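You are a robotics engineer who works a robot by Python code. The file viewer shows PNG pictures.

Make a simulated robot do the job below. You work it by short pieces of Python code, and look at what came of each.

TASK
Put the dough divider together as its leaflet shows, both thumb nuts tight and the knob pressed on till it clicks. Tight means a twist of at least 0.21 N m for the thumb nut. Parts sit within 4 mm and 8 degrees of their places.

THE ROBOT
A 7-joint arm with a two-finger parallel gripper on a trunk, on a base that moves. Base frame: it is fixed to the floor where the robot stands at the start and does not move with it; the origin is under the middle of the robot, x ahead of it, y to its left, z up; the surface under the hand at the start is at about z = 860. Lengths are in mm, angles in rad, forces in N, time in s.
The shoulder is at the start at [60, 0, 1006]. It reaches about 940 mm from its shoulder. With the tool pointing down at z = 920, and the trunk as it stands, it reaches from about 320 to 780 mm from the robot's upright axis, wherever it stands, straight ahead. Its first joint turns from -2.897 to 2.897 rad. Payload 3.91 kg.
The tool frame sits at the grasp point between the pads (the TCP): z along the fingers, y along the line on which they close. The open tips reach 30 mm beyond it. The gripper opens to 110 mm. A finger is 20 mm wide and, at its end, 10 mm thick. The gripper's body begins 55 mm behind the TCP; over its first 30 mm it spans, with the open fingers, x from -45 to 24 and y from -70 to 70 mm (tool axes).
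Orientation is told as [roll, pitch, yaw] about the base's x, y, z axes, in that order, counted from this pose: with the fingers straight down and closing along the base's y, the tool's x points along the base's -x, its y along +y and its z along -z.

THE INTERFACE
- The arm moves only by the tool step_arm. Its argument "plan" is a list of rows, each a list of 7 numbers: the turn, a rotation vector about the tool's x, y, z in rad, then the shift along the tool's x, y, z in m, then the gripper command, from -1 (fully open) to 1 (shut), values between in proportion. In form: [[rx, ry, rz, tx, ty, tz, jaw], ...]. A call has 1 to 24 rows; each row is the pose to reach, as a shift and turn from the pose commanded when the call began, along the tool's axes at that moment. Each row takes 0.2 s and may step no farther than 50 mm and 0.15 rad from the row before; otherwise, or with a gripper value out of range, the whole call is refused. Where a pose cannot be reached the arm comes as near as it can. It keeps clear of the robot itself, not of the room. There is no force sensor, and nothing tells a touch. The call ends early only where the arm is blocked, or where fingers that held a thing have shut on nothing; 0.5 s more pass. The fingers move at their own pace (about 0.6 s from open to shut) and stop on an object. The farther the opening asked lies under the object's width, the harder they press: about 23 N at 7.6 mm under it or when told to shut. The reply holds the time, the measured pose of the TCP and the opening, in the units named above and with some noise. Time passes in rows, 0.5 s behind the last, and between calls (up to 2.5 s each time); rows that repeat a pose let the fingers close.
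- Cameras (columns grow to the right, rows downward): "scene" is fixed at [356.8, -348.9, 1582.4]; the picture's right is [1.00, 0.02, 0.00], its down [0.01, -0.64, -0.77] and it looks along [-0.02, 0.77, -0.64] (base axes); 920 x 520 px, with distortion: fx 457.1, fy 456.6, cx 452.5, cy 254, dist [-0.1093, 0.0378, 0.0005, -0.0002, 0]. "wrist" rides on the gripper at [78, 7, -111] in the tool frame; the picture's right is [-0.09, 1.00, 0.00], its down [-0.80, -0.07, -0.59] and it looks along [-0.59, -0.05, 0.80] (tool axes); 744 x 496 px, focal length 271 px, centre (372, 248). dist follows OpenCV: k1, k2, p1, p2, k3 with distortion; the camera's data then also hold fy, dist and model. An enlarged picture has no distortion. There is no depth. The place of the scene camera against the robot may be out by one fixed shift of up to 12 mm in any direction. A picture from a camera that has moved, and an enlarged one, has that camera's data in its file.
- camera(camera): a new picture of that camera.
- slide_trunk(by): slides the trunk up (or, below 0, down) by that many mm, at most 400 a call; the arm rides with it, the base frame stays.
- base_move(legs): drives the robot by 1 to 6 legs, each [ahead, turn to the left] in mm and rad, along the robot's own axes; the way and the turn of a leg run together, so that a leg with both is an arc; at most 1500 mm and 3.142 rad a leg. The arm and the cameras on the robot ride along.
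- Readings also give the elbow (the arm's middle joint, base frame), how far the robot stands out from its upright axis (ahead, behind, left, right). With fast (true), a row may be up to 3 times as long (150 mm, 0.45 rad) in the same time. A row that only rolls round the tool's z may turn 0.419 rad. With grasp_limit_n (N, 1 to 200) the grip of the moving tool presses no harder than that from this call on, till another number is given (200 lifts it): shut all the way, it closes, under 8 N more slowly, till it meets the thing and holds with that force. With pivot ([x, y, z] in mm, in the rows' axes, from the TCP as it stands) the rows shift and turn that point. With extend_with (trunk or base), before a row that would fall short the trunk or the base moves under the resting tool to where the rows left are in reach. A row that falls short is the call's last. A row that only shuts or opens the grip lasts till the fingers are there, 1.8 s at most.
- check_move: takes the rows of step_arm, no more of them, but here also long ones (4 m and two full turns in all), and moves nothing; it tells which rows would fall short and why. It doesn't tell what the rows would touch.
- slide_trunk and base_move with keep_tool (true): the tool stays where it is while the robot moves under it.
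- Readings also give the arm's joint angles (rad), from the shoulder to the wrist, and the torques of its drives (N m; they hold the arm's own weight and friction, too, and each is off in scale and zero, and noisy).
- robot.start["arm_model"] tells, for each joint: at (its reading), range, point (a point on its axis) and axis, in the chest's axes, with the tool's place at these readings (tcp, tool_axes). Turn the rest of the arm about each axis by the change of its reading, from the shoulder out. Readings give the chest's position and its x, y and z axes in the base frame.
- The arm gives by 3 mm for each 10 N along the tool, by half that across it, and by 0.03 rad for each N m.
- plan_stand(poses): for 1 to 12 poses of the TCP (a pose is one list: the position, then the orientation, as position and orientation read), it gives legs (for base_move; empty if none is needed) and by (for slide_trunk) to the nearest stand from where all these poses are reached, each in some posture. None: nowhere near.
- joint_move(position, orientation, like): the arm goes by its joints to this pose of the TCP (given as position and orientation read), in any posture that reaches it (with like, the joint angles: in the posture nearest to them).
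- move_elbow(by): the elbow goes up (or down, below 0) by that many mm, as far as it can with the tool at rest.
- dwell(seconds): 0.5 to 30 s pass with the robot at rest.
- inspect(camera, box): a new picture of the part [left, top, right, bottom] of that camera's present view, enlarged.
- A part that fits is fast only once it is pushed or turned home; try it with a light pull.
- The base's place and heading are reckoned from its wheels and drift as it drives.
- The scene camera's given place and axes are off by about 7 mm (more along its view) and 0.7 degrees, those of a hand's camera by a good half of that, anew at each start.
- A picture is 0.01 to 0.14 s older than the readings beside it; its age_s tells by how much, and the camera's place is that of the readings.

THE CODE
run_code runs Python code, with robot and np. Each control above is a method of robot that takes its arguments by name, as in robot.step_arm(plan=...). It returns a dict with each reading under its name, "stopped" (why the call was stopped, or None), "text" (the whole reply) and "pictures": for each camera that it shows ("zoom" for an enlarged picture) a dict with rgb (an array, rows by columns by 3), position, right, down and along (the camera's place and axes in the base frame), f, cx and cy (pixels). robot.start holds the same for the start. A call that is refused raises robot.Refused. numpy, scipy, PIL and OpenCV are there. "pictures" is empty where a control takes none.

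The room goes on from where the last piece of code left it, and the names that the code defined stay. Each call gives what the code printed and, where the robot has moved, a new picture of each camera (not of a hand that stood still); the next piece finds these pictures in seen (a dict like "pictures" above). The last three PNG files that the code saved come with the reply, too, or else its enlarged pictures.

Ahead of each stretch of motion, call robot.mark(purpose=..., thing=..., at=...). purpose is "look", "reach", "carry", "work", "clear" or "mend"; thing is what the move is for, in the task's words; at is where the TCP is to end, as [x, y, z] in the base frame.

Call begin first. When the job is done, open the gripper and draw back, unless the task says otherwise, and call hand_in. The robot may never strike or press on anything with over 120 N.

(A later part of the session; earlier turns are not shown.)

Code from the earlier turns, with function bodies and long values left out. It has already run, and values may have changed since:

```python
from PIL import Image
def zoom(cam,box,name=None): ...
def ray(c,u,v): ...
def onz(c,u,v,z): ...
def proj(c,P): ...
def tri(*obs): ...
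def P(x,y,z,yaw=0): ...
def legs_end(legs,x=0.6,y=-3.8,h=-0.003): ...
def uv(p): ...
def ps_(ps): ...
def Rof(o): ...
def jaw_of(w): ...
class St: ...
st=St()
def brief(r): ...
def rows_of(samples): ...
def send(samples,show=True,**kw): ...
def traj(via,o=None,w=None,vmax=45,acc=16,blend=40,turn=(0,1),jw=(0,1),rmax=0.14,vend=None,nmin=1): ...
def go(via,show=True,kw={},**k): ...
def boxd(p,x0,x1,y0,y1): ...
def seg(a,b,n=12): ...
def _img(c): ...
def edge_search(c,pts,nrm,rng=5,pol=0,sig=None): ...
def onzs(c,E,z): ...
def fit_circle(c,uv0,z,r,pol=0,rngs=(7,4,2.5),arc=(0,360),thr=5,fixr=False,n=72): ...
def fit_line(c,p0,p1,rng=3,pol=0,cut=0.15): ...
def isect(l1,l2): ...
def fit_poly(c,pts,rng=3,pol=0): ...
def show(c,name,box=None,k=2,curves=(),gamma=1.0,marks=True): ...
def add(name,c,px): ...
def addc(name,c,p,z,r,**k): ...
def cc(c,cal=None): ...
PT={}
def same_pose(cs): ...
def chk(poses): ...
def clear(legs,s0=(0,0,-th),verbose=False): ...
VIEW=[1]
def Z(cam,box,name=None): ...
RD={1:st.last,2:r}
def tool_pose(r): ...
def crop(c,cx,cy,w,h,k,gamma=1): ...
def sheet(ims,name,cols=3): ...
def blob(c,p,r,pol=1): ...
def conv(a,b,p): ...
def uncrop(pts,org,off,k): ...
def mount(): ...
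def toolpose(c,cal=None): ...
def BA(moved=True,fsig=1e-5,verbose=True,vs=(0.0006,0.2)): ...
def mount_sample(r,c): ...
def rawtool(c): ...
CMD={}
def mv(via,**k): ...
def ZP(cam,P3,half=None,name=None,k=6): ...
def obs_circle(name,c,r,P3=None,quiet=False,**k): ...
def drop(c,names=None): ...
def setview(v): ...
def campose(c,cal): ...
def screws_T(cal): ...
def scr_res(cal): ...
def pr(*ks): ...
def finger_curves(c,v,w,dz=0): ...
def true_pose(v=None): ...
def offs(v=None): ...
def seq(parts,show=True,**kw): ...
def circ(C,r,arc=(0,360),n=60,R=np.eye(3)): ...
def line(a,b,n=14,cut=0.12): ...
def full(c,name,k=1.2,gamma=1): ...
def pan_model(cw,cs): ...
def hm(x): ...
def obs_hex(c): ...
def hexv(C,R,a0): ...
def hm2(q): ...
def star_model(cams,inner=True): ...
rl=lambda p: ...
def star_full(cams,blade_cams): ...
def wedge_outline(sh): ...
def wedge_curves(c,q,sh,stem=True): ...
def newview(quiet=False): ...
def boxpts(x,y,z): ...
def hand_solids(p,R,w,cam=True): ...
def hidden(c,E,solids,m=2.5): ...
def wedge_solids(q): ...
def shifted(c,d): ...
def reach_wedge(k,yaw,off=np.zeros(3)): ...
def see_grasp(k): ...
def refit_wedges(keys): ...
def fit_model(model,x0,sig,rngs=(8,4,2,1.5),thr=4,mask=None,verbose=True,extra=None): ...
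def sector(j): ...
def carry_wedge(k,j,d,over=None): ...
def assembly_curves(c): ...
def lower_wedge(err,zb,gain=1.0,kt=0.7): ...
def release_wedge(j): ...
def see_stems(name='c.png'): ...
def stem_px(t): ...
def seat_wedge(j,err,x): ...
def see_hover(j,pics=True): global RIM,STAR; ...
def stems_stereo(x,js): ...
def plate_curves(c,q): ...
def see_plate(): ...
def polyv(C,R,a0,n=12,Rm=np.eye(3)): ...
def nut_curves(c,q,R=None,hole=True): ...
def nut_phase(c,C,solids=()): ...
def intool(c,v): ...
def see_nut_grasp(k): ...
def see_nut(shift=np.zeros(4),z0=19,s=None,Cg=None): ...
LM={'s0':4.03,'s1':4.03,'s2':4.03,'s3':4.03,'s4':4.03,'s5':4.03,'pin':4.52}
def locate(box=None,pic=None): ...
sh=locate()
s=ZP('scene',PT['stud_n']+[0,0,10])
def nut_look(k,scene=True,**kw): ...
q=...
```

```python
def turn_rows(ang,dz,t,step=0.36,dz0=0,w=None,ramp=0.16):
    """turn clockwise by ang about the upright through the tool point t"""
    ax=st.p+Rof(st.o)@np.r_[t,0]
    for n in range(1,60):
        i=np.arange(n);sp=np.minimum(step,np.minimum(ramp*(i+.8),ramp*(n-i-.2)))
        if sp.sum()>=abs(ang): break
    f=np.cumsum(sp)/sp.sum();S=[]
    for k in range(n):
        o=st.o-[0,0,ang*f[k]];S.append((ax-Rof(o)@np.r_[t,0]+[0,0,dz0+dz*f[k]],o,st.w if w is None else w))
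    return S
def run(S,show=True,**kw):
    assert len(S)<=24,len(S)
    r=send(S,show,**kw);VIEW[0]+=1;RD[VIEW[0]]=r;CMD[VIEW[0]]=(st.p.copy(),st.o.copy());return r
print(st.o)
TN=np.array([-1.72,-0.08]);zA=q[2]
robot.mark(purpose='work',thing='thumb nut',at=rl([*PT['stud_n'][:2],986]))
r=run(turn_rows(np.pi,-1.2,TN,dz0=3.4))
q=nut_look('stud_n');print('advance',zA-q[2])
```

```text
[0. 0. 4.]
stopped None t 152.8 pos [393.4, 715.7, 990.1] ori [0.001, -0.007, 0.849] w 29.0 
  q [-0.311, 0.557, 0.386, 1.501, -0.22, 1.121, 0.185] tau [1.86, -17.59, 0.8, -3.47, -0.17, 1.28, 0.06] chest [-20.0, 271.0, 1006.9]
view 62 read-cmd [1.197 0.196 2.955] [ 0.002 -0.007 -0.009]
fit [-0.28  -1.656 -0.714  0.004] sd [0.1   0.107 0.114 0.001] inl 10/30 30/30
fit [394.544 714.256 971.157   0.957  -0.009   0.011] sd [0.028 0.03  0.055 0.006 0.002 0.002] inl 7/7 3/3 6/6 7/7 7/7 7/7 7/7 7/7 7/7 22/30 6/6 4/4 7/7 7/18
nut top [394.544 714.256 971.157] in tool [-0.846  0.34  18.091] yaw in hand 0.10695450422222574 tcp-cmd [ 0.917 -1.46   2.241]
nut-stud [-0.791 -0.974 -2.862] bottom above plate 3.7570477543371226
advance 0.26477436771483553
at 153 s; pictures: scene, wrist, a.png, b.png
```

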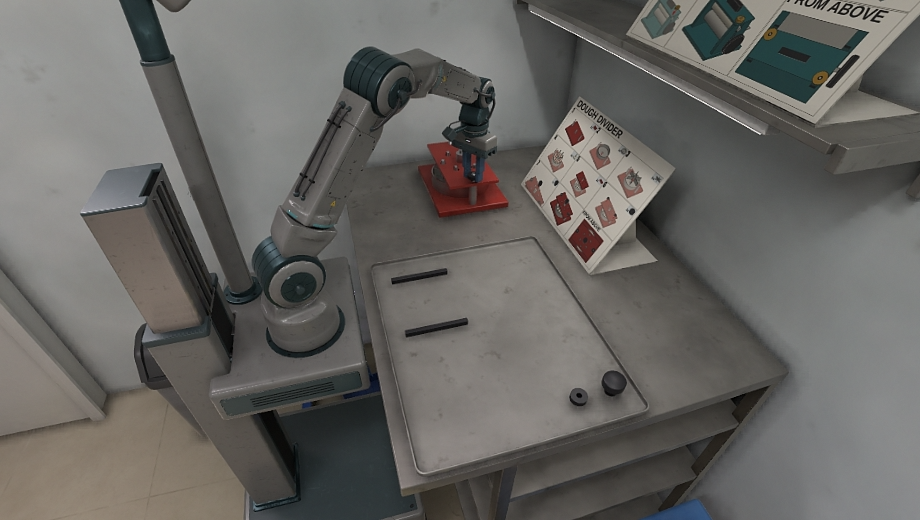

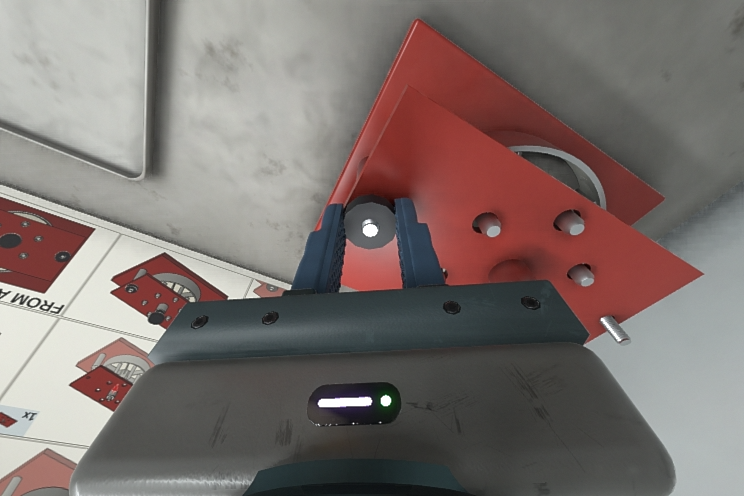

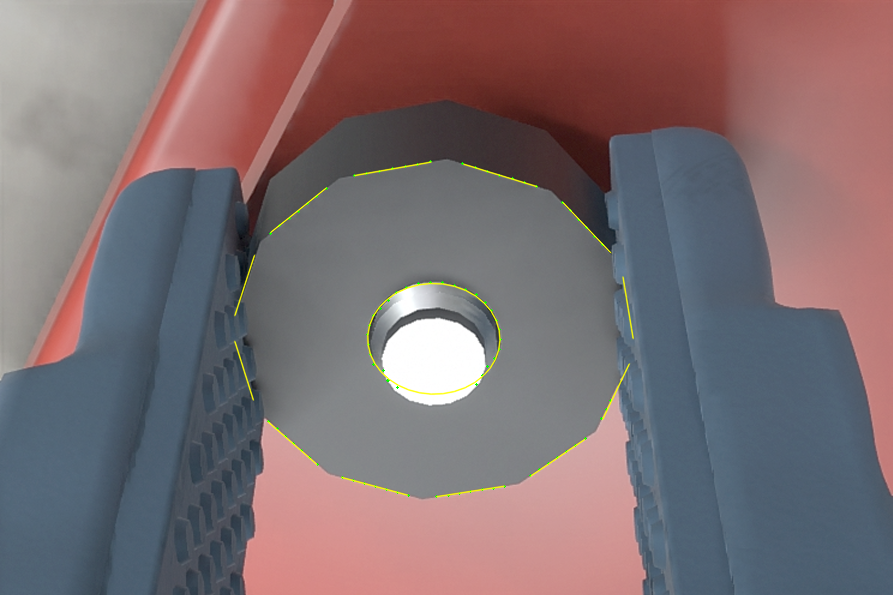

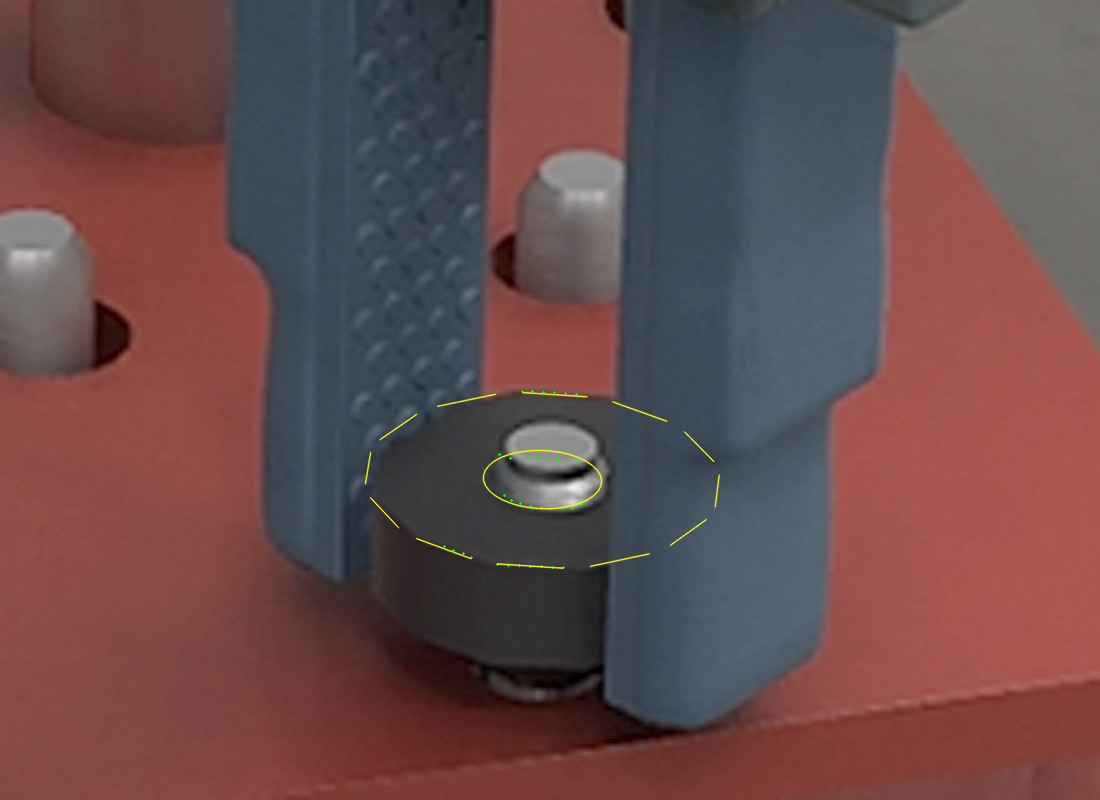

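```python
LM.update(stud_n=4.0,stud_f=4.0)
def nut_state(k,zg,scene=True):
    W=newview();p,R=toolpose(W);cw=cc(W);w=max(st.w,29);e=Z('wrist',[310,180,434,263]);ce=cc(e);s=ZP('scene',PT[k]+[0,0,2]);cs=cc(s)
    best=min([fit_circle(ce,proj(ce,PT[k])[0]+d,PT[k][2],4.0,rngs=(14,6,3,1.5),fixr=True) for d in [(0,0),(12,12),(-12,12),(0,-12),(0,22)]],key=lambda f:f['mad']+0.02*(72-f['n']))
    d0=np.r_[PT[k]-best['C'],0];sol=lambda x,cam=False:hand_solids(p+x[:3],R,w,cam)
    ks=[j for j in LM if j!=k and (lambda E:12<E[0,0]<732 and 12<E[0,1]<280 and not hidden(cw,E,sol(d0),9)[0])(proj(cw,PT[j]))]
    if ks:
        E=proj(cw,np.array([PT[j] for j in ks]));cb=cc(Z('wrist',[*np.maximum(E.min(0)-18,0),*np.minimum(E.max(0)+18,[744,496])]))
    stud=lambda x:[np.vstack([circ(PT[k]-[0,0,1],5.1,n=16),circ(np.r_[PT[k][:2],x[4]],5.1,n=16)])]
    ph=nut_phase(shifted(ce,d0),np.r_[PT[k][:2],zg],sol(d0))[0]
    def m(x):
        q=np.r_[PT[k][:2],x[4],x[5],0,0]
        out=[(shifted(ce,x),circ(PT[k],4.0,n=40),0)]+[it+(lambda x:sol(x)+stud(x),) for it in nut_curves(shifted(ce,x),q,hole=False)]
        out+=[(shifted(cb,x),circ(PT[j],LM[j],n=16),0) for j in ks]
        if scene: out+=[it+(lambda x:sol(x,True)+stud(x),) for it in nut_curves(cs,q,hole=False)]
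        return out
    x=fit_model(m,np.r_[d0,zg,ph],[1,1,1,.001,1.5,.15],rngs=(6,4,2,1.5),thr=2.5)
    tl=R.T@(np.r_[PT[k][:2],x[4]]-p-x[:3])
    print('gap',round(x[4]-15.4-952,2),'nut in tool',tl,'nut phase deg',round(np.degrees(x[5])%30,1),'in hand',round(np.degrees((x[5]-true_pose()[1][2]+np.pi/12)%(np.pi/6)-np.pi/12),1),'tcp-cmd',p+x[:3]-st.p)
    f=obs_circle(None,s,4.0,PT[k],rngs=(1.5,1.5),fixr=True,quiet=True);print('stud in scene',f['C']-PT[k])
    full(e,'a.png',k=1,gamma=.7);Image.fromarray(crop(s,460,260,180,130,5,.7)).save('b.png');return x,tl,p+x[:3]-st.p
x,tl,lag=nut_state('stud_n',970.4)
```

```text
view 62 read-cmd [1.197 0.196 2.955] [ 0.002 -0.007 -0.009]
fit [  0.077  -1.025  -0.316   0.003 970.66    0.435] sd [0.07  0.047 0.063 0.001 0.028 0.005] inl 40/40 7/7 7/7 4/4 7/7 7/7 7/7 1/1 7/7 7/7 1/16 1/16 6/6 4/4 7/7
gap 3.26 nut in tool [-1.384  0.239 18.99 ] nut phase deg 24.9 in hand 6.3 tcp-cmd [ 1.274 -0.829  2.64 ]
stud in scene [-0.051 -0.118  0.   ]
at 153 s; pictures: a.png, b.png
```

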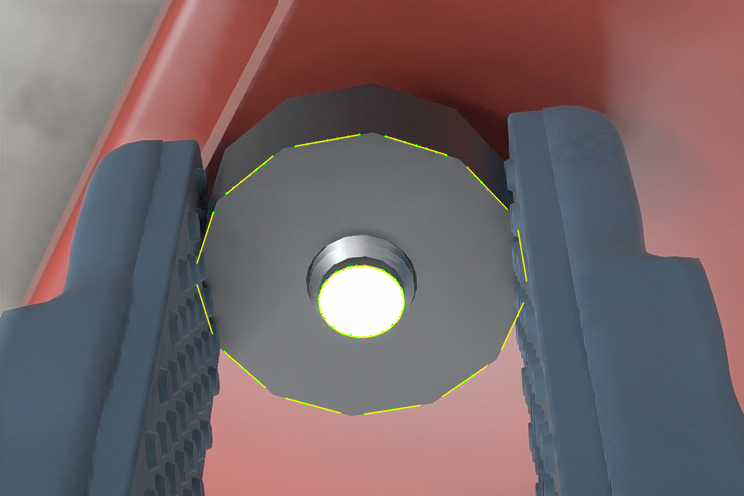

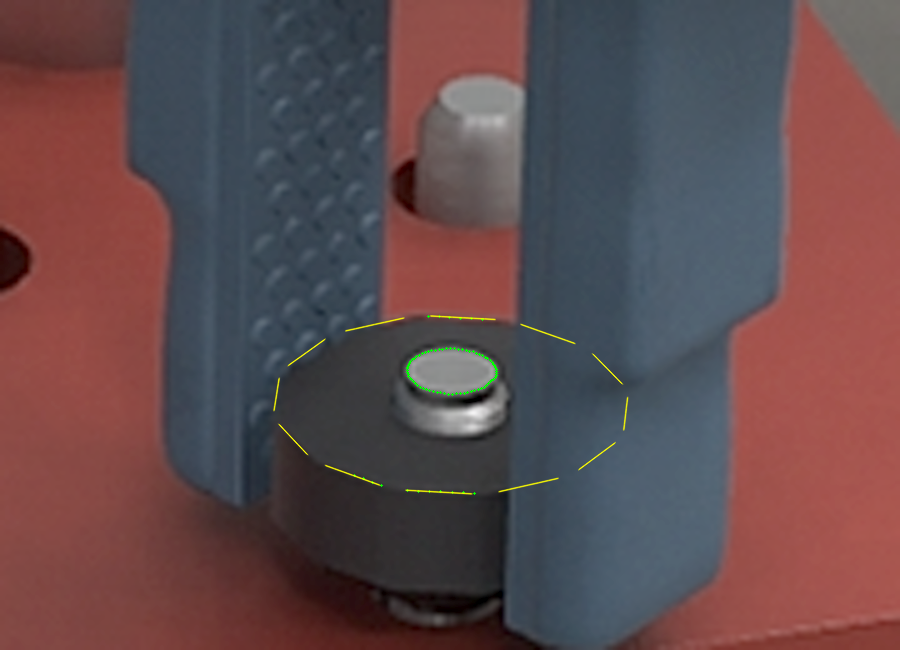

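```python
r=run(turn_rows(2.45,-0.6,tl[:2],dz0=1.1),grasp_limit_n=14)
x,tl,lag=nut_state('stud_n',x[4]-0.6)
def regrip(k,x,back,lagfree=np.array([0.8,-0.7,1.0]),depth=18.3,wopen=43):
    yaw=st.o[2]+back;yaw+=(x[5]-yaw+np.pi/12)%(np.pi/6)-np.pi/12
    T=np.r_[PT[k][:2],x[4]+depth]-lagfree
    S=[(st.p.copy(),st.o.copy(),wopen)];R_=turn_rows(st.o[2]-yaw,0,[0,0],step=0.41,ramp=.25,w=wopen);n=len(R_)
    S+=[(st.p+(T-st.p)*min(1,(i+1)/(n*.6)),o,w) for i,(p,o,w) in enumerate(R_)]
    return run(S)
if not r['stopped']:
    r=regrip('stud_n',x,5.35)
    x,tl,lag=nut_state('stud_n',x[4])
```

```text
stopped None t 154.9 pos [394.8, 717.2, 989.1] ori [0.004, -0.001, -1.598] w 29.2 
  q [-0.675, 0.539, -0.141, 1.489, 0.077, 1.115, 2.414] tau [-0.27, -18.91, 0.13, -5.16, 0.34, 0.26, 0.09] chest [-21.4, 271.3, 1005.6]
view 63 read-cmd [ 1.601 -0.415  1.611] [ 0.003 -0.    -0.006]
fit [ -0.384  -0.588  -0.599   0.004 970.076   0.091] sd [0.016 0.016 0.026 0.    0.021 0.007] inl 40/40 5/5 7/7 7/7 7/7 6/6 7/7 7/7 7/7 2/2 16/16 16/16 16/16 4/4 7/7 7/7 7/7 2/2 6/6 7/7 7/7 7/7
gap 2.68 nut in tool [-1.089  0.313 18.437] nut phase deg 5.2 in hand 6.8 tcp-cmd [ 1.217 -1.003  1.012]
stud in scene [-0.052 -0.102  0.   ]
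stopped None t 158.8 pos [394.5, 717.3, 989.2] ori [0.004, 0.002, -2.525] w 43.2 
  q [0.051, 0.759, 1.028, 1.491, -0.67, 1.271, -2.403] tau [0.79, -18.95, 5.69, -4.92, 0.03, -0.09, 0.13] chest [-20.7, 270.0, 1007.6]
view 64 read-cmd [0.413 1.093 2.214] [0.005 0.002 0.001]
fit [  0.171  -1.489  -1.206  -0.001 970.044   0.072] sd [0.016 0.018 0.021 0.    0.027 0.006] inl 40/40 6/7 5/7 6/7 6/7 7/7 7/7 7/7 7/7 7/7 7/7 7/7 7/7 16/16 13/16 14/16 12/16 16/16 16/16 14/16 5/5 6/6 7/7 5/5
gap 2.64 nut in tool [-0.029  0.282 18.342] nut phase deg 4.2 in hand -1.1 tcp-cmd [ 0.584 -0.396  1.009]
stud in scene [-0.053 -0.101  0.   ]
at 159 s; pictures: scene, wrist, a.png, b.png
```

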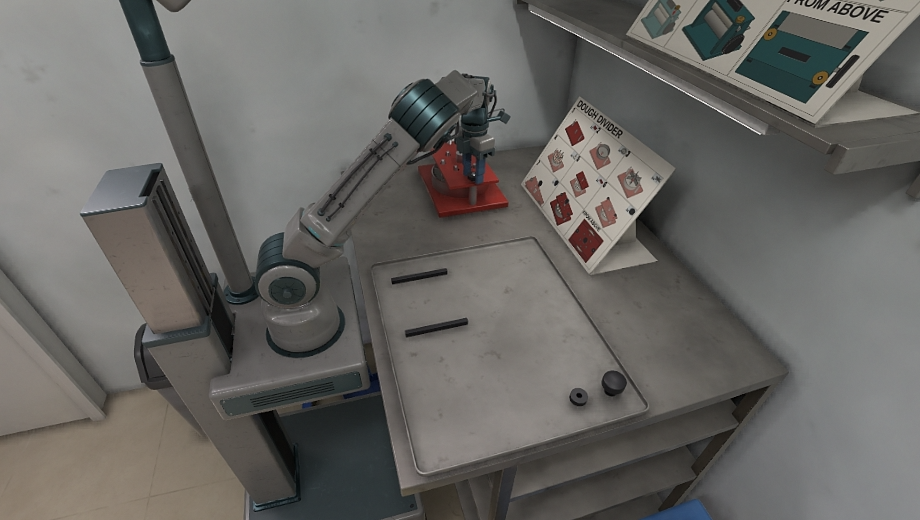

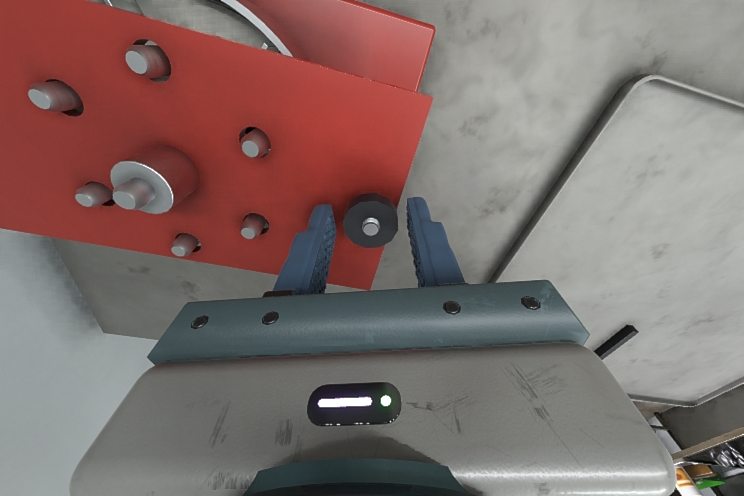

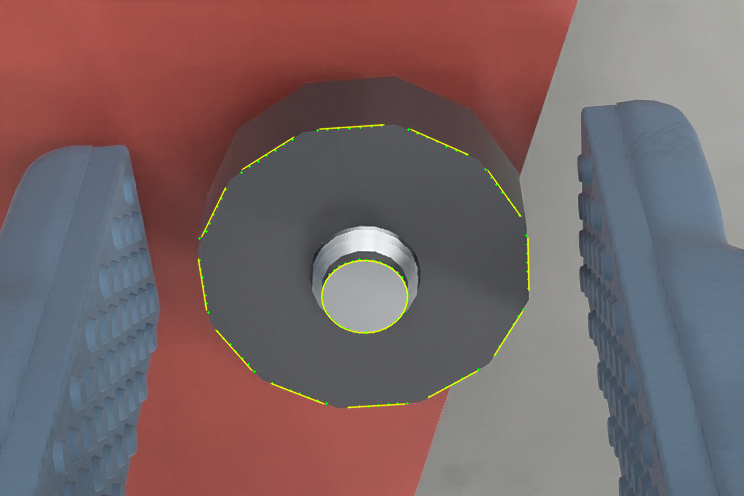

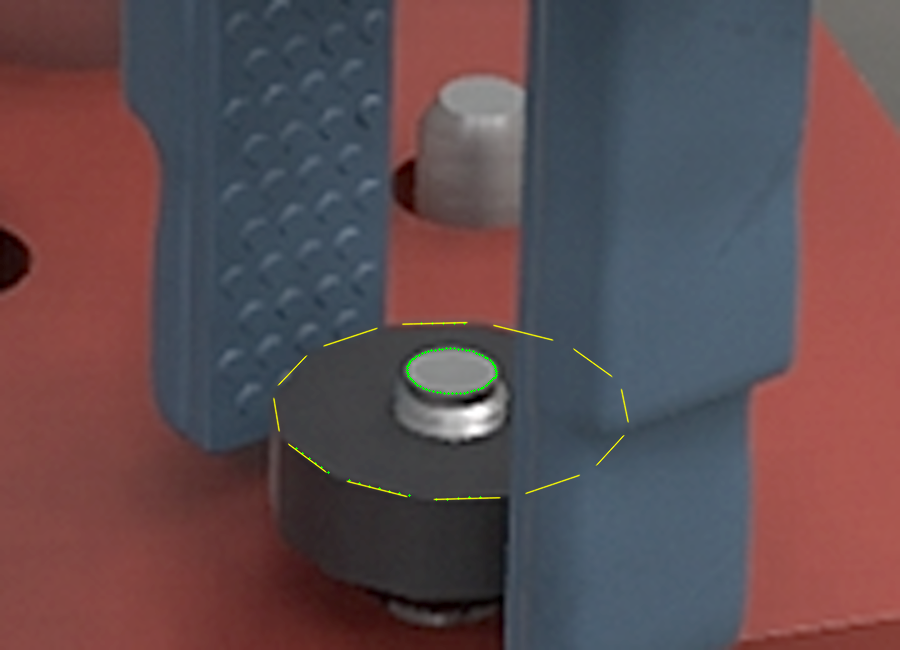

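```python
def stroke(ang,lim=14,close=True,step=0.38):
    S=([(st.p.copy(),st.o.copy(),0)] if close else [])+turn_rows(ang,-1.5*ang/(2*np.pi),[0,0],step=step,ramp=.2,w=0)
    return run(S,grasp_limit_n=lim)
r=stroke(5.65)
x,tl,lag=nut_state('stud_n',x[4]-1.35)
if not r['stopped'] and abs(r['joint torques'][6]-0.1)<0.15:
    r=regrip('stud_n',x,5.8)
    x,tl,lag=nut_state('stud_n',x[4])
```

```text
stopped None t 163.2 pos [395.7, 715.7, 986.3] ori [-0.003, -0.002, -1.894] w 29.9 
  q [-0.716, 0.545, -0.206, 1.492, 0.12, 1.117, 2.677] tau [0.37, -19.41, -0.87, -6.24, 0.05, -0.15, 0.11] chest [-20.7, 270.8, 1005.9]
view 65 read-cmd [ 1.189 -0.722  0.93 ] [-0.002 -0.001 -0.   ]
fit [ -0.445   0.121  -0.083   0.002 968.738   0.192] sd [0.017 0.017 0.025 0.    0.022 0.006] inl 40/40 7/7 7/7 7/7 1/1 4/4 7/7 7/7 7/7 5/5 4/4 16/16 16/16 16/16 12/14 1/1 7/7 7/7 3/3 3/3 7/7 7/7 2/2
gap 1.34 nut in tool [-0.058  0.124 18.136] nut phase deg 11.0 in hand -0.5 tcp-cmd [ 0.744 -0.602  0.847]
stud in scene [-0.053 -0.131  0.   ]
stopped None t 167.3 pos [396.0, 716.1, 986.1] ori [0.005, 0.001, -2.423] w 43.1 
  q [0.061, 0.771, 1.049, 1.492, -0.689, 1.278, -2.498] tau [1.47, -19.23, 6.09, -4.9, 0.05, -0.1, 0.11] chest [-20.6, 270.9, 1006.2]
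view 66 read-cmd [1.458 0.142 0.774] [0.005 0.002 0.003]
fit [ -0.133  -0.871  -0.077  -0.    968.712   0.164] sd [0.015 0.018 0.021 0.    0.024 0.005] inl 40/40 6/7 6/7 6/7 6/7 7/7 7/7 7/7 7/7 7/7 7/7 7/7 7/7 14/16 13/16 15/16 12/16 16/16 16/16 14/16 6/6 5/5 7/7 7/7 7/7
gap 1.31 nut in tool [-0.413 -0.455 18.021] nut phase deg 9.4 in hand -1.8 tcp-cmd [ 1.325 -0.729  0.697]
stud in scene [-0.048 -0.124  0.   ]
at 167 s; pictures: scene, wrist, a.png, b.png
```

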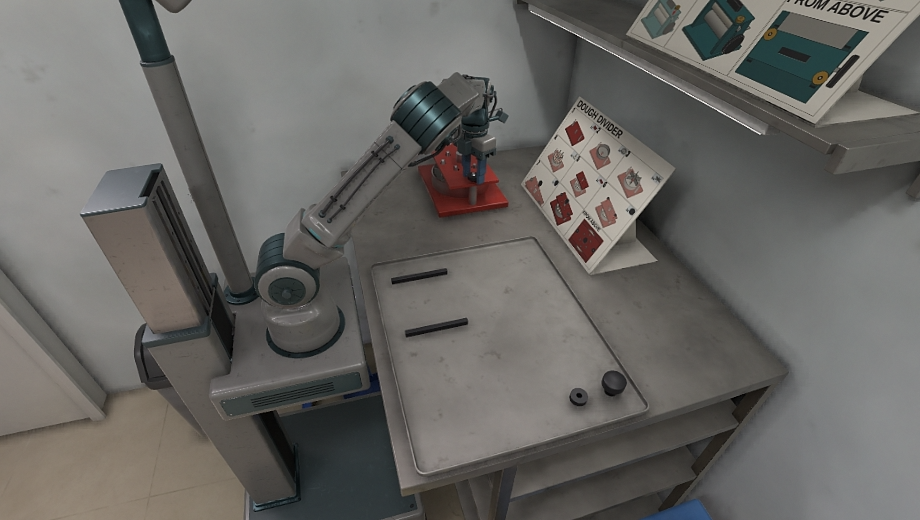

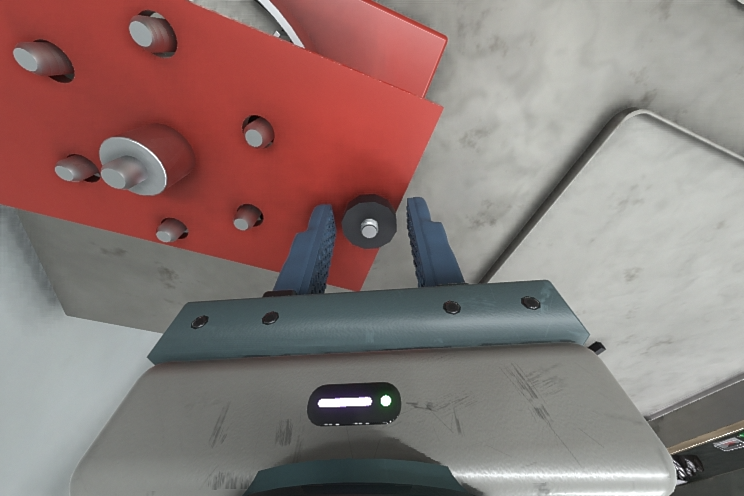

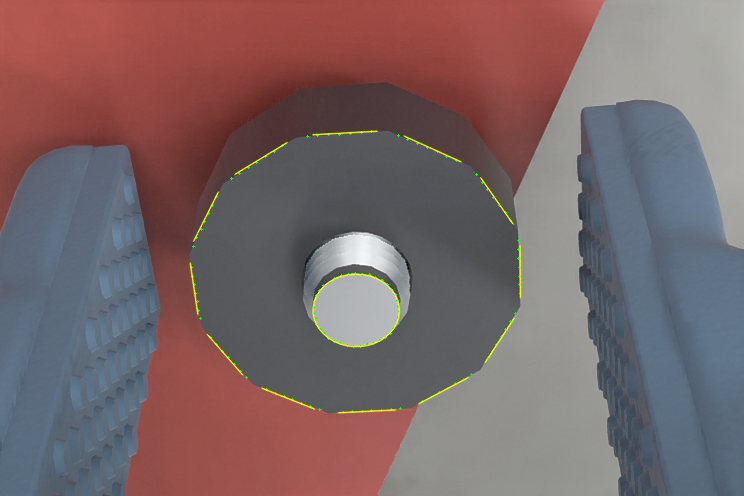

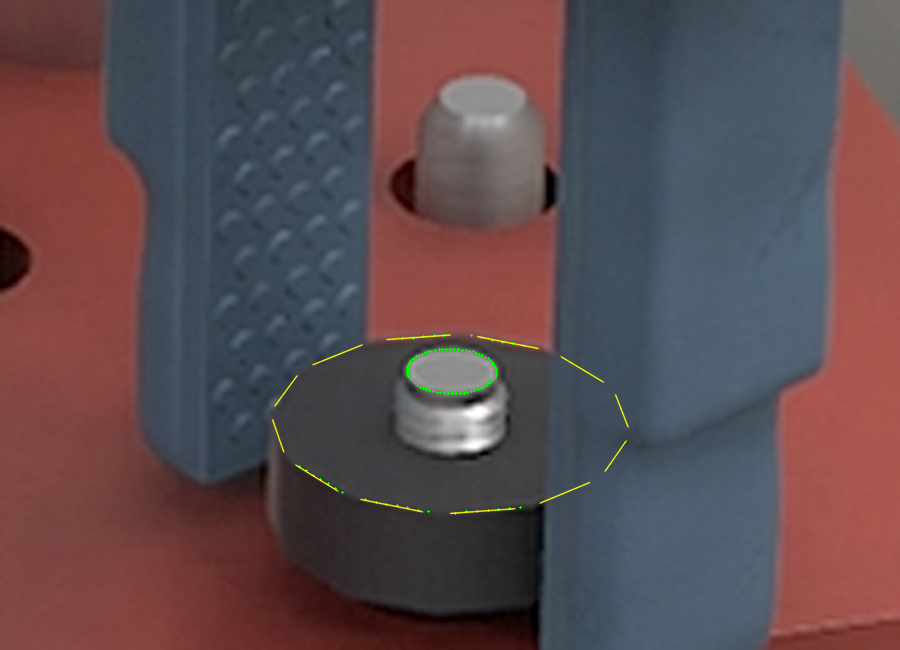

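```python
tot=0
for ang in (3.8,1.0,0.95):
    r=stroke(ang,close=(tot==0));tot+=ang
    x,tl,lag=nut_state('stud_n',x[4]-ang*.2)
    if r['stopped'] or abs(r['joint torques'][6]-0.1)>0.15: break
print(tot)
```

```text
stopped None t 171.0 pos [395.4, 715.8, 985.8] ori [0.001, 0.002, 0.051] w 29.0 
  q [-0.421, 0.546, 0.223, 1.494, -0.126, 1.117, 0.916] tau [1.89, -19.09, 0.58, -5.37, -0.23, 0.52, 0.14] chest [-20.7, 271.0, 1006.2]
view 67 read-cmd [ 0.216 -0.47   1.26 ] [ 0.001  0.002 -0.007]
fit [  0.101  -0.29   -0.043  -0.    967.835   0.162] sd [0.016 0.016 0.02  0.    0.031 0.007] inl 40/40 7/7 3/3 5/6 7/7 7/7 6/6 5/5 7/7 7/7 16/16 10/16 15/16 16/16 16/16 16/16 16/16 5/5 4/7 5/5 1/3 5/5
gap 0.43 nut in tool [-0.517  0.01  18.512] nut phase deg 9.3 in hand 6.4 tcp-cmd [ 0.317 -0.76   1.217]
stud in scene [0. 0. 0.]
stopped None t 172.2 pos [393.6, 715.8, 986.2] ori [0.0, 0.003, -0.946] w 29.0 
  q [-0.574, 0.538, 0.0, 1.494, 0.003, 1.108, 1.817] tau [1.44, -17.33, -0.71, -4.53, -0.27, 0.53, 0.13] chest [-20.7, 271.0, 1006.3]
view 68 read-cmd [-0.666 -0.114  1.453] [ 0.001  0.003 -0.003]
fit [  0.8    -0.381  -0.098   0.005 967.656   0.228] sd [0.018 0.019 0.036 0.    0.029 0.007] inl 40/40 5/5 7/7 7/7 7/7 6/6 7/7 7/7 7/7 2/2 16/16 16/16 4/4 7/7 1/1
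gap 0.26 nut in tool [-0.61   0.408 18.59 ] nut phase deg 13.1 in hand 7.2 tcp-cmd [ 0.134 -0.495  1.355]
stud in scene [-0.02  -0.254  0.   ]
stopped None t 173.4 pos [394.0, 715.8, 985.9] ori [0.0, 0.005, -1.897] w 29.0 
  q [-0.719, 0.545, -0.211, 1.496, 0.126, 1.11, 2.676] tau [2.12, -17.92, -1.84, -4.73, -0.38, 0.59, 0.13] chest [-20.8, 271.1, 1006.3]
view 69 read-cmd [-0.427  0.953  1.265] [-0.001  0.005 -0.004]
fit [  0.929  -1.063  -0.02    0.006 967.409   0.324] sd [0.017 0.017 0.026 0.    0.025 0.007] inl 40/40 7/7 7/7 6/7 6/6 7/7 7/7 7/7 1/1 5/5 14/16 16/16 16/16 12/12 3/3 1/1 5/5 6/6 7/7 7/7
gap 0.01 nut in tool [-0.553  0.487 18.498] nut phase deg 18.6 in hand 7.3 tcp-cmd [ 0.502 -0.11   1.245]
stud in scene [-0.056 -0.154  0.   ]
5.75
at 173 s; pictures: scene, wrist, a.png, b.png
```

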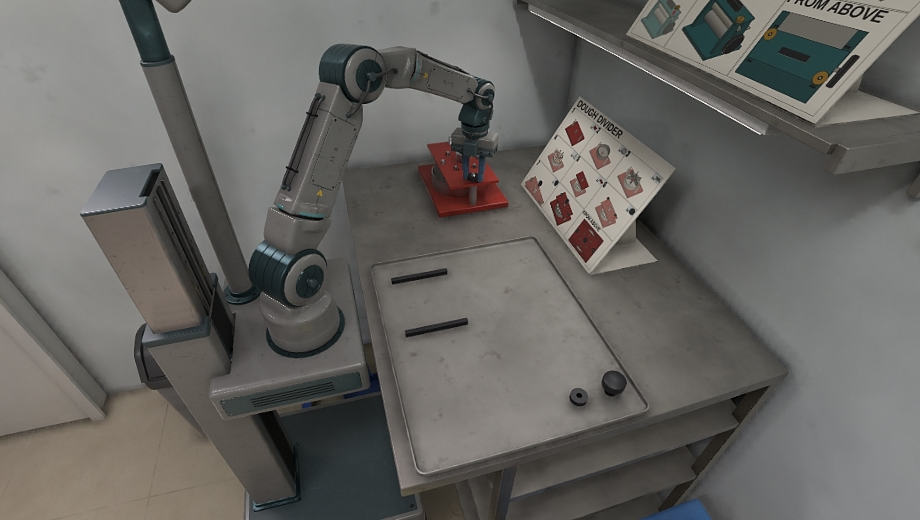

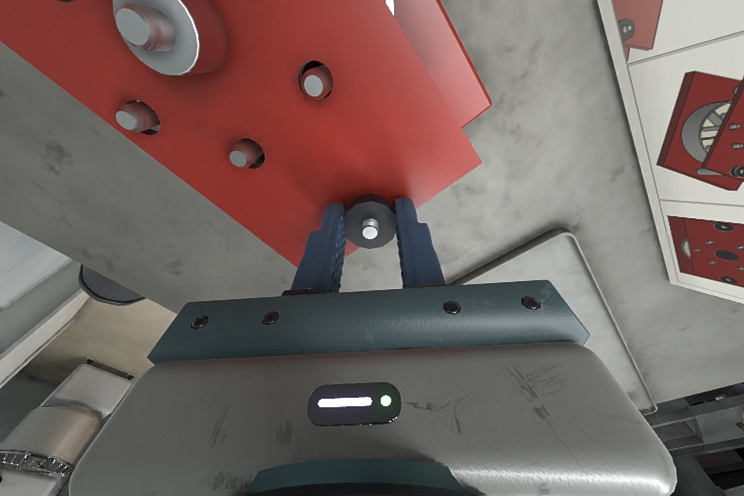

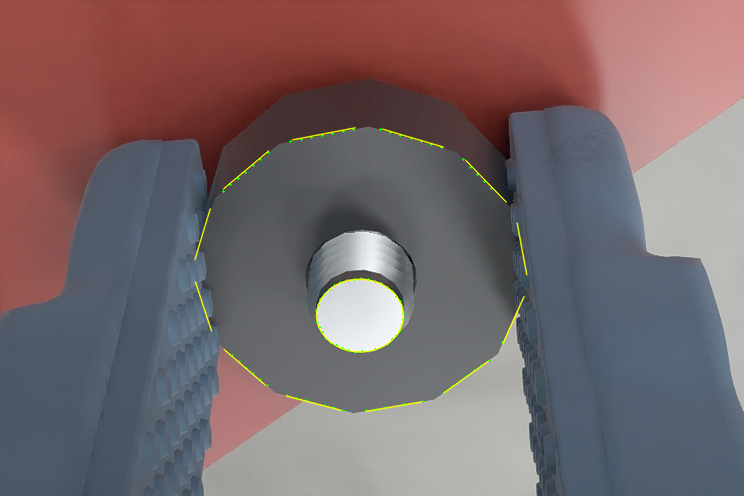

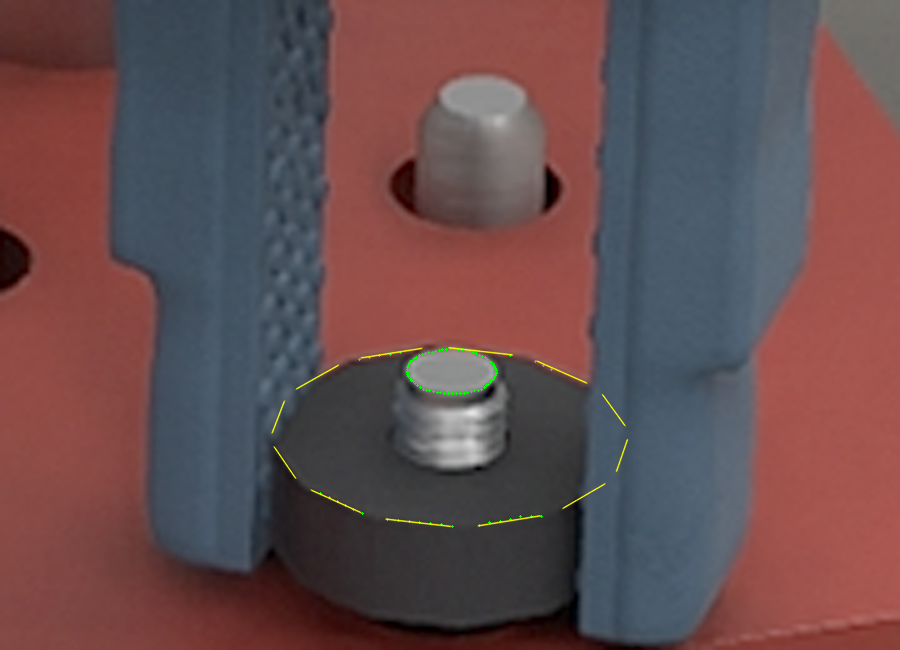

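```python
r=regrip('stud_n',x,5.35)
x,tl,lag=nut_state('stud_n',x[4])
tot=0
for ang in (1.3,0.9,0.9,0.9,0.6,0.6):
    r=stroke(ang,close=(tot==0));tot+=ang
    x,tl,lag=nut_state('stud_n',x[4]-ang*.15)
    if r['stopped'] or abs(r['joint torques'][6]-0.1)>0.15: break
print(tot)
```

```text
stopped None t 177.2 pos [395.5, 715.5, 985.3] ori [0.002, -0.001, -2.816] w 43.2 
  q [0.024, 0.733, 0.965, 1.492, -0.621, 1.246, -2.149] tau [0.76, -18.52, 5.42, -5.3, 0.06, -0.05, 0.14] chest [-20.6, 270.8, 1006.1]
view 70 read-cmd [ 1.485 -0.54   1.036] [ 0.003 -0.001  0.002]
fit [ -0.685  -0.681  -0.551  -0.003 967.301   0.312] sd [0.021 0.022 0.023 0.    0.034 0.006] inl 38/40 7/7 5/7 7/7 7/7 7/7 7/7 7/7 7/7 7/7 7/7 7/7 7/7 15/16 13/16 13/16 15/16 16/16 14/16 2/2 7/7 3/3
gap -0.1 nut in tool [ 0.189 -0.543 17.892] nut phase deg 17.9 in hand -0.8 tcp-cmd [ 0.8   -1.221  0.485]
stud in scene [-0.013 -0.074  0.   ]
stopped None t 179.4 pos [395.5, 715.8, 984.8] ori [-0.001, -0.001, 2.165] w 29.9 
  q [-0.122, 0.63, 0.688, 1.497, -0.419, 1.161, -0.986] tau [0.39, -20.27, 3.48, -6.27, -0.03, -0.09, 0.15] chest [-21.6, 270.3, 1006.2]
view 71 read-cmd [ 1.423 -0.496  0.89 ] [-0.002 -0.002 -0.   ]
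fit [ -0.367  -0.775   0.016  -0.    967.118   0.056] sd [0.079 0.063 0.089 0.001 0.029 0.006] inl 38/40 3/3 7/7 7/7 7/7 5/5 4/4 7/7 5/5 7/7 1/1 1/1 7/7 4/4
gap -0.28 nut in tool [-0.578 -0.079 18.188] nut phase deg 3.2 in hand -0.9 tcp-cmd [ 1.056 -1.271  0.906]
stud in scene [-0.021 -0.15   0.   ]
stopped None t 180.6 pos [395.0, 715.9, 984.5] ori [-0.002, 0.0, 1.268] w 29.9 
  q [-0.255, 0.583, 0.476, 1.496, -0.284, 1.131, -0.187] tau [0.64, -19.1, 2.57, -6.37, 0.11, -0.14, 0.32] chest [-21.6, 270.2, 1006.3]
view 72 read-cmd [ 0.937 -0.678  0.143] [-0.002 -0.     0.002]
fit [ -0.376  -0.496   0.698   0.    966.897   0.201] sd [0.079 0.061 0.086 0.001 0.025 0.005] inl 40/40 7/7 7/7 7/7 5/5 4/4 7/7 7/7 7/7 3/3 2/2 2/2 2/2 3/3 3/3 7/7 7/7 2/2
gap -0.5 nut in tool [-0.52  -0.059 18.128] nut phase deg 11.5 in hand -1.1 tcp-cmd [ 0.561 -1.174  0.841]
stud in scene [-0.067 -0.124  0.   ]
2.2
at 181 s; pictures: scene, wrist, a.png, b.png
```

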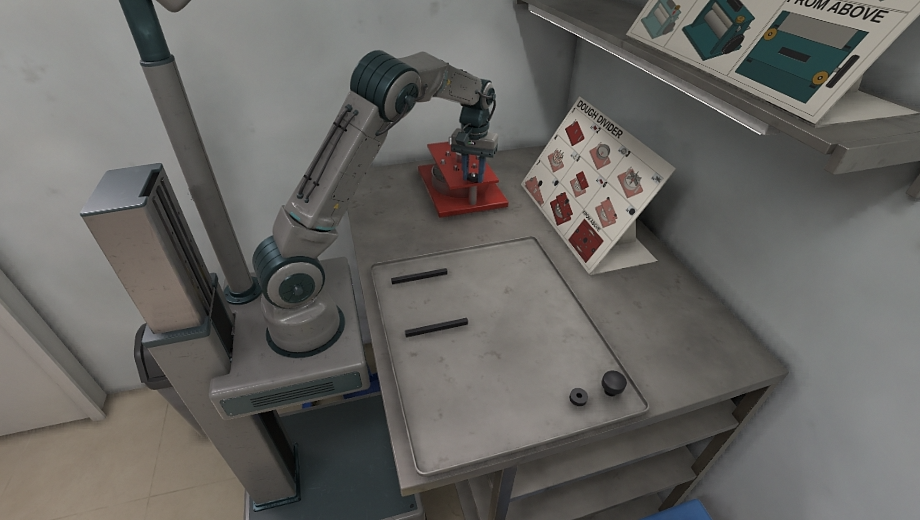

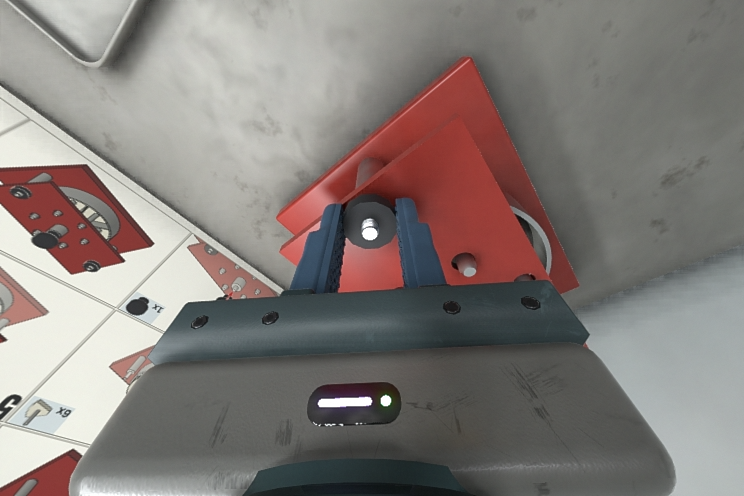

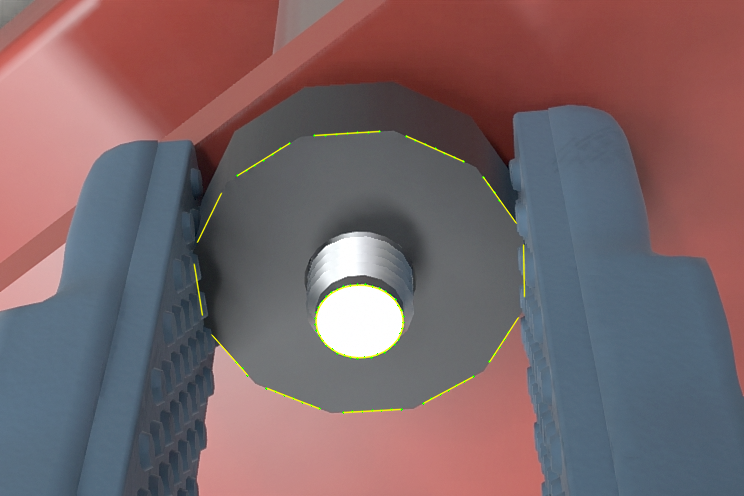

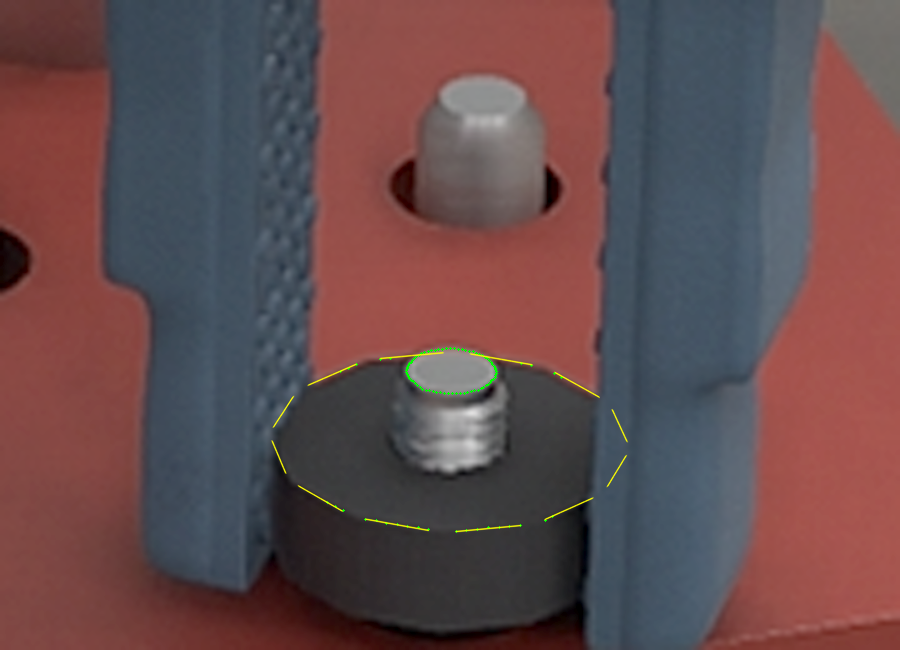

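```python
r=stroke(0.2,close=False)
x,tl,lag=nut_state('stud_n',x[4])
```

```text
stopped None t 181.2 pos [395.2, 716.4, 984.6] ori [-0.001, 0.0, 1.077] w 30.8 
  q [-0.284, 0.576, 0.433, 1.494, -0.257, 1.127, -0.014] tau [0.32, -19.72, 2.57, -7.04, 0.31, 0.06, 0.39] chest [-21.4, 270.4, 1006.2]
view 73 read-cmd [ 0.766 -0.23   0.793] [-0.001 -0.001  0.012]
fit [ -0.1    -0.603   0.034   0.001 966.906   0.074] sd [0.056 0.042 0.064 0.001 0.027 0.005] inl 40/40 7/7 7/7 7/7 4/4 5/5 7/7 7/7 7/7 4/4 4/7 2/2 1/1 7/7 7/7 1/1
gap -0.49 nut in tool [-0.165 -0.033 18.058] nut phase deg 4.3 in hand 2.5 tcp-cmd [ 0.665 -0.833  0.827]
stud in scene [-0.059 -0.132  0.   ]
at 181 s; pictures: scene, wrist, a.png, b.png
```

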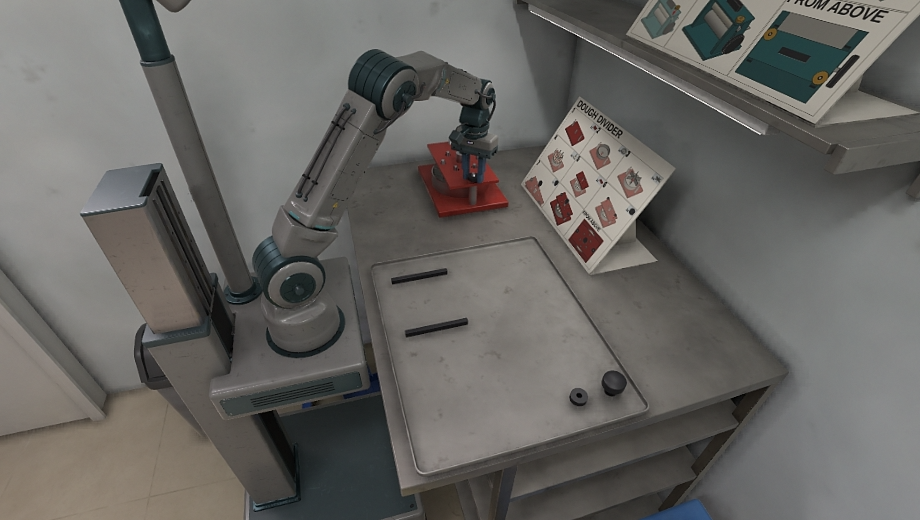

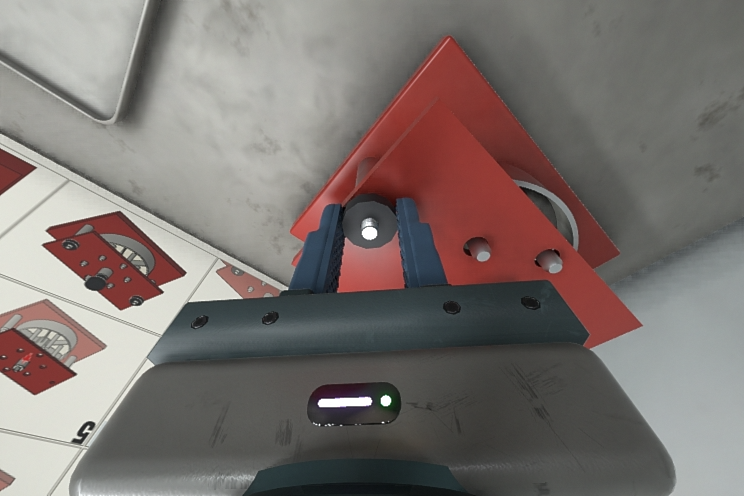

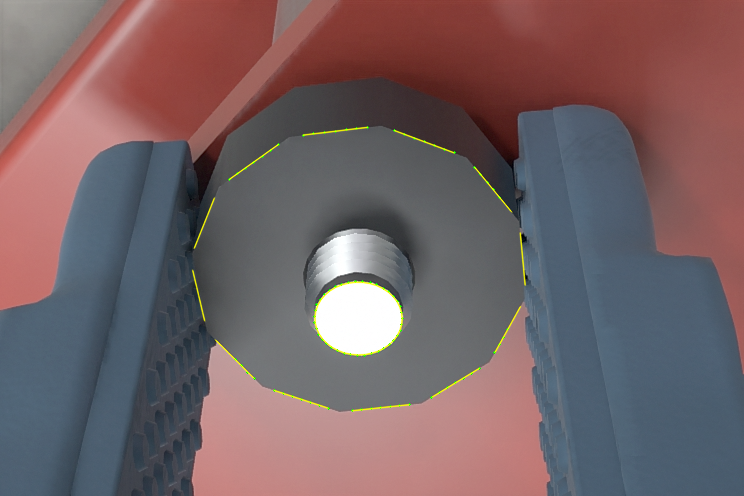

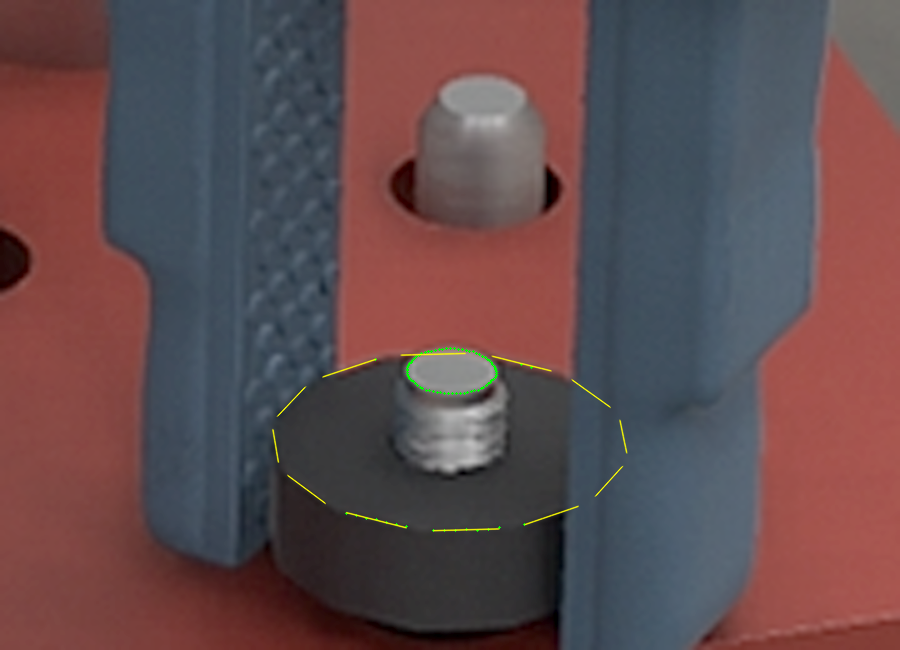

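```python
r=stroke(0.14,lim=200,close=False)
x,tl,lag=nut_state('stud_n',x[4])
print([RD[v]['joint torques'][6] for v in sorted(RD)])
```

```text
stopped None t 182.3 pos [395.0, 715.8, 984.6] ori [0.001, -0.001, 0.934] w 30.7 
  q [-0.304, 0.569, 0.4, 1.496, -0.236, 1.124, 0.113] tau [1.02, -20.53, 1.58, -7.05, -0.25, 0.0, 0.44] chest [-21.6, 270.4, 1006.3]
view 74 read-cmd [ 0.773 -0.673  0.767] [ 0.001 -0.001  0.008]
fit [  0.006  -0.145  -0.688   0.    966.864   0.028] sd [0.029 0.024 0.033 0.    0.03  0.006] inl 40/40 7/7 7/7 7/7 2/3 5/5 5/7 5/7 5/7 5/5 15/16 16/16 5/5 7/7
gap -0.54 nut in tool [-0.095  0.042 17.319] nut phase deg 1.6 in hand 8.1 tcp-cmd [ 0.779 -0.818  0.079]
stud in scene [-0.062 -0.128  0.   ]
[0.1, 0.08, 0.14, 0.12, 0.15, 0.08, 0.04, 0.11, 0.0, 0.03, 0.07, -0.02, 0.07, 0.07, 0.06, 0.05, 0.03, 0.03, 0.13, 0.05, 0.08, 0.13, 0.07, 0.04, 0.07, 0.03, 0.05, 0.14, 0.1, 0.11, 0.09, 0.11, 0.09, 0.05, 0.14, 0.06, 0.07, 0.12, 0.06, 0.09, 0.05, 0.14, 0.04, 0.04, 0.11, 0.07, 0.15, 0.14, 0.11, 0.08, 0.13, 0.05, 0.1, 0.09, 0.13, 0.16, 0.07, 0.13, 0.12, 0.12, 0.17, 0.11, 0.06, 0.09, 0.13, 0.11, 0.11, 0.14, 0.13, 0.13, 0.14, 0.15, 0.32, 0.39, 0.44]
at 182 s; pictures: scene, wrist, a.png, b.png
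```

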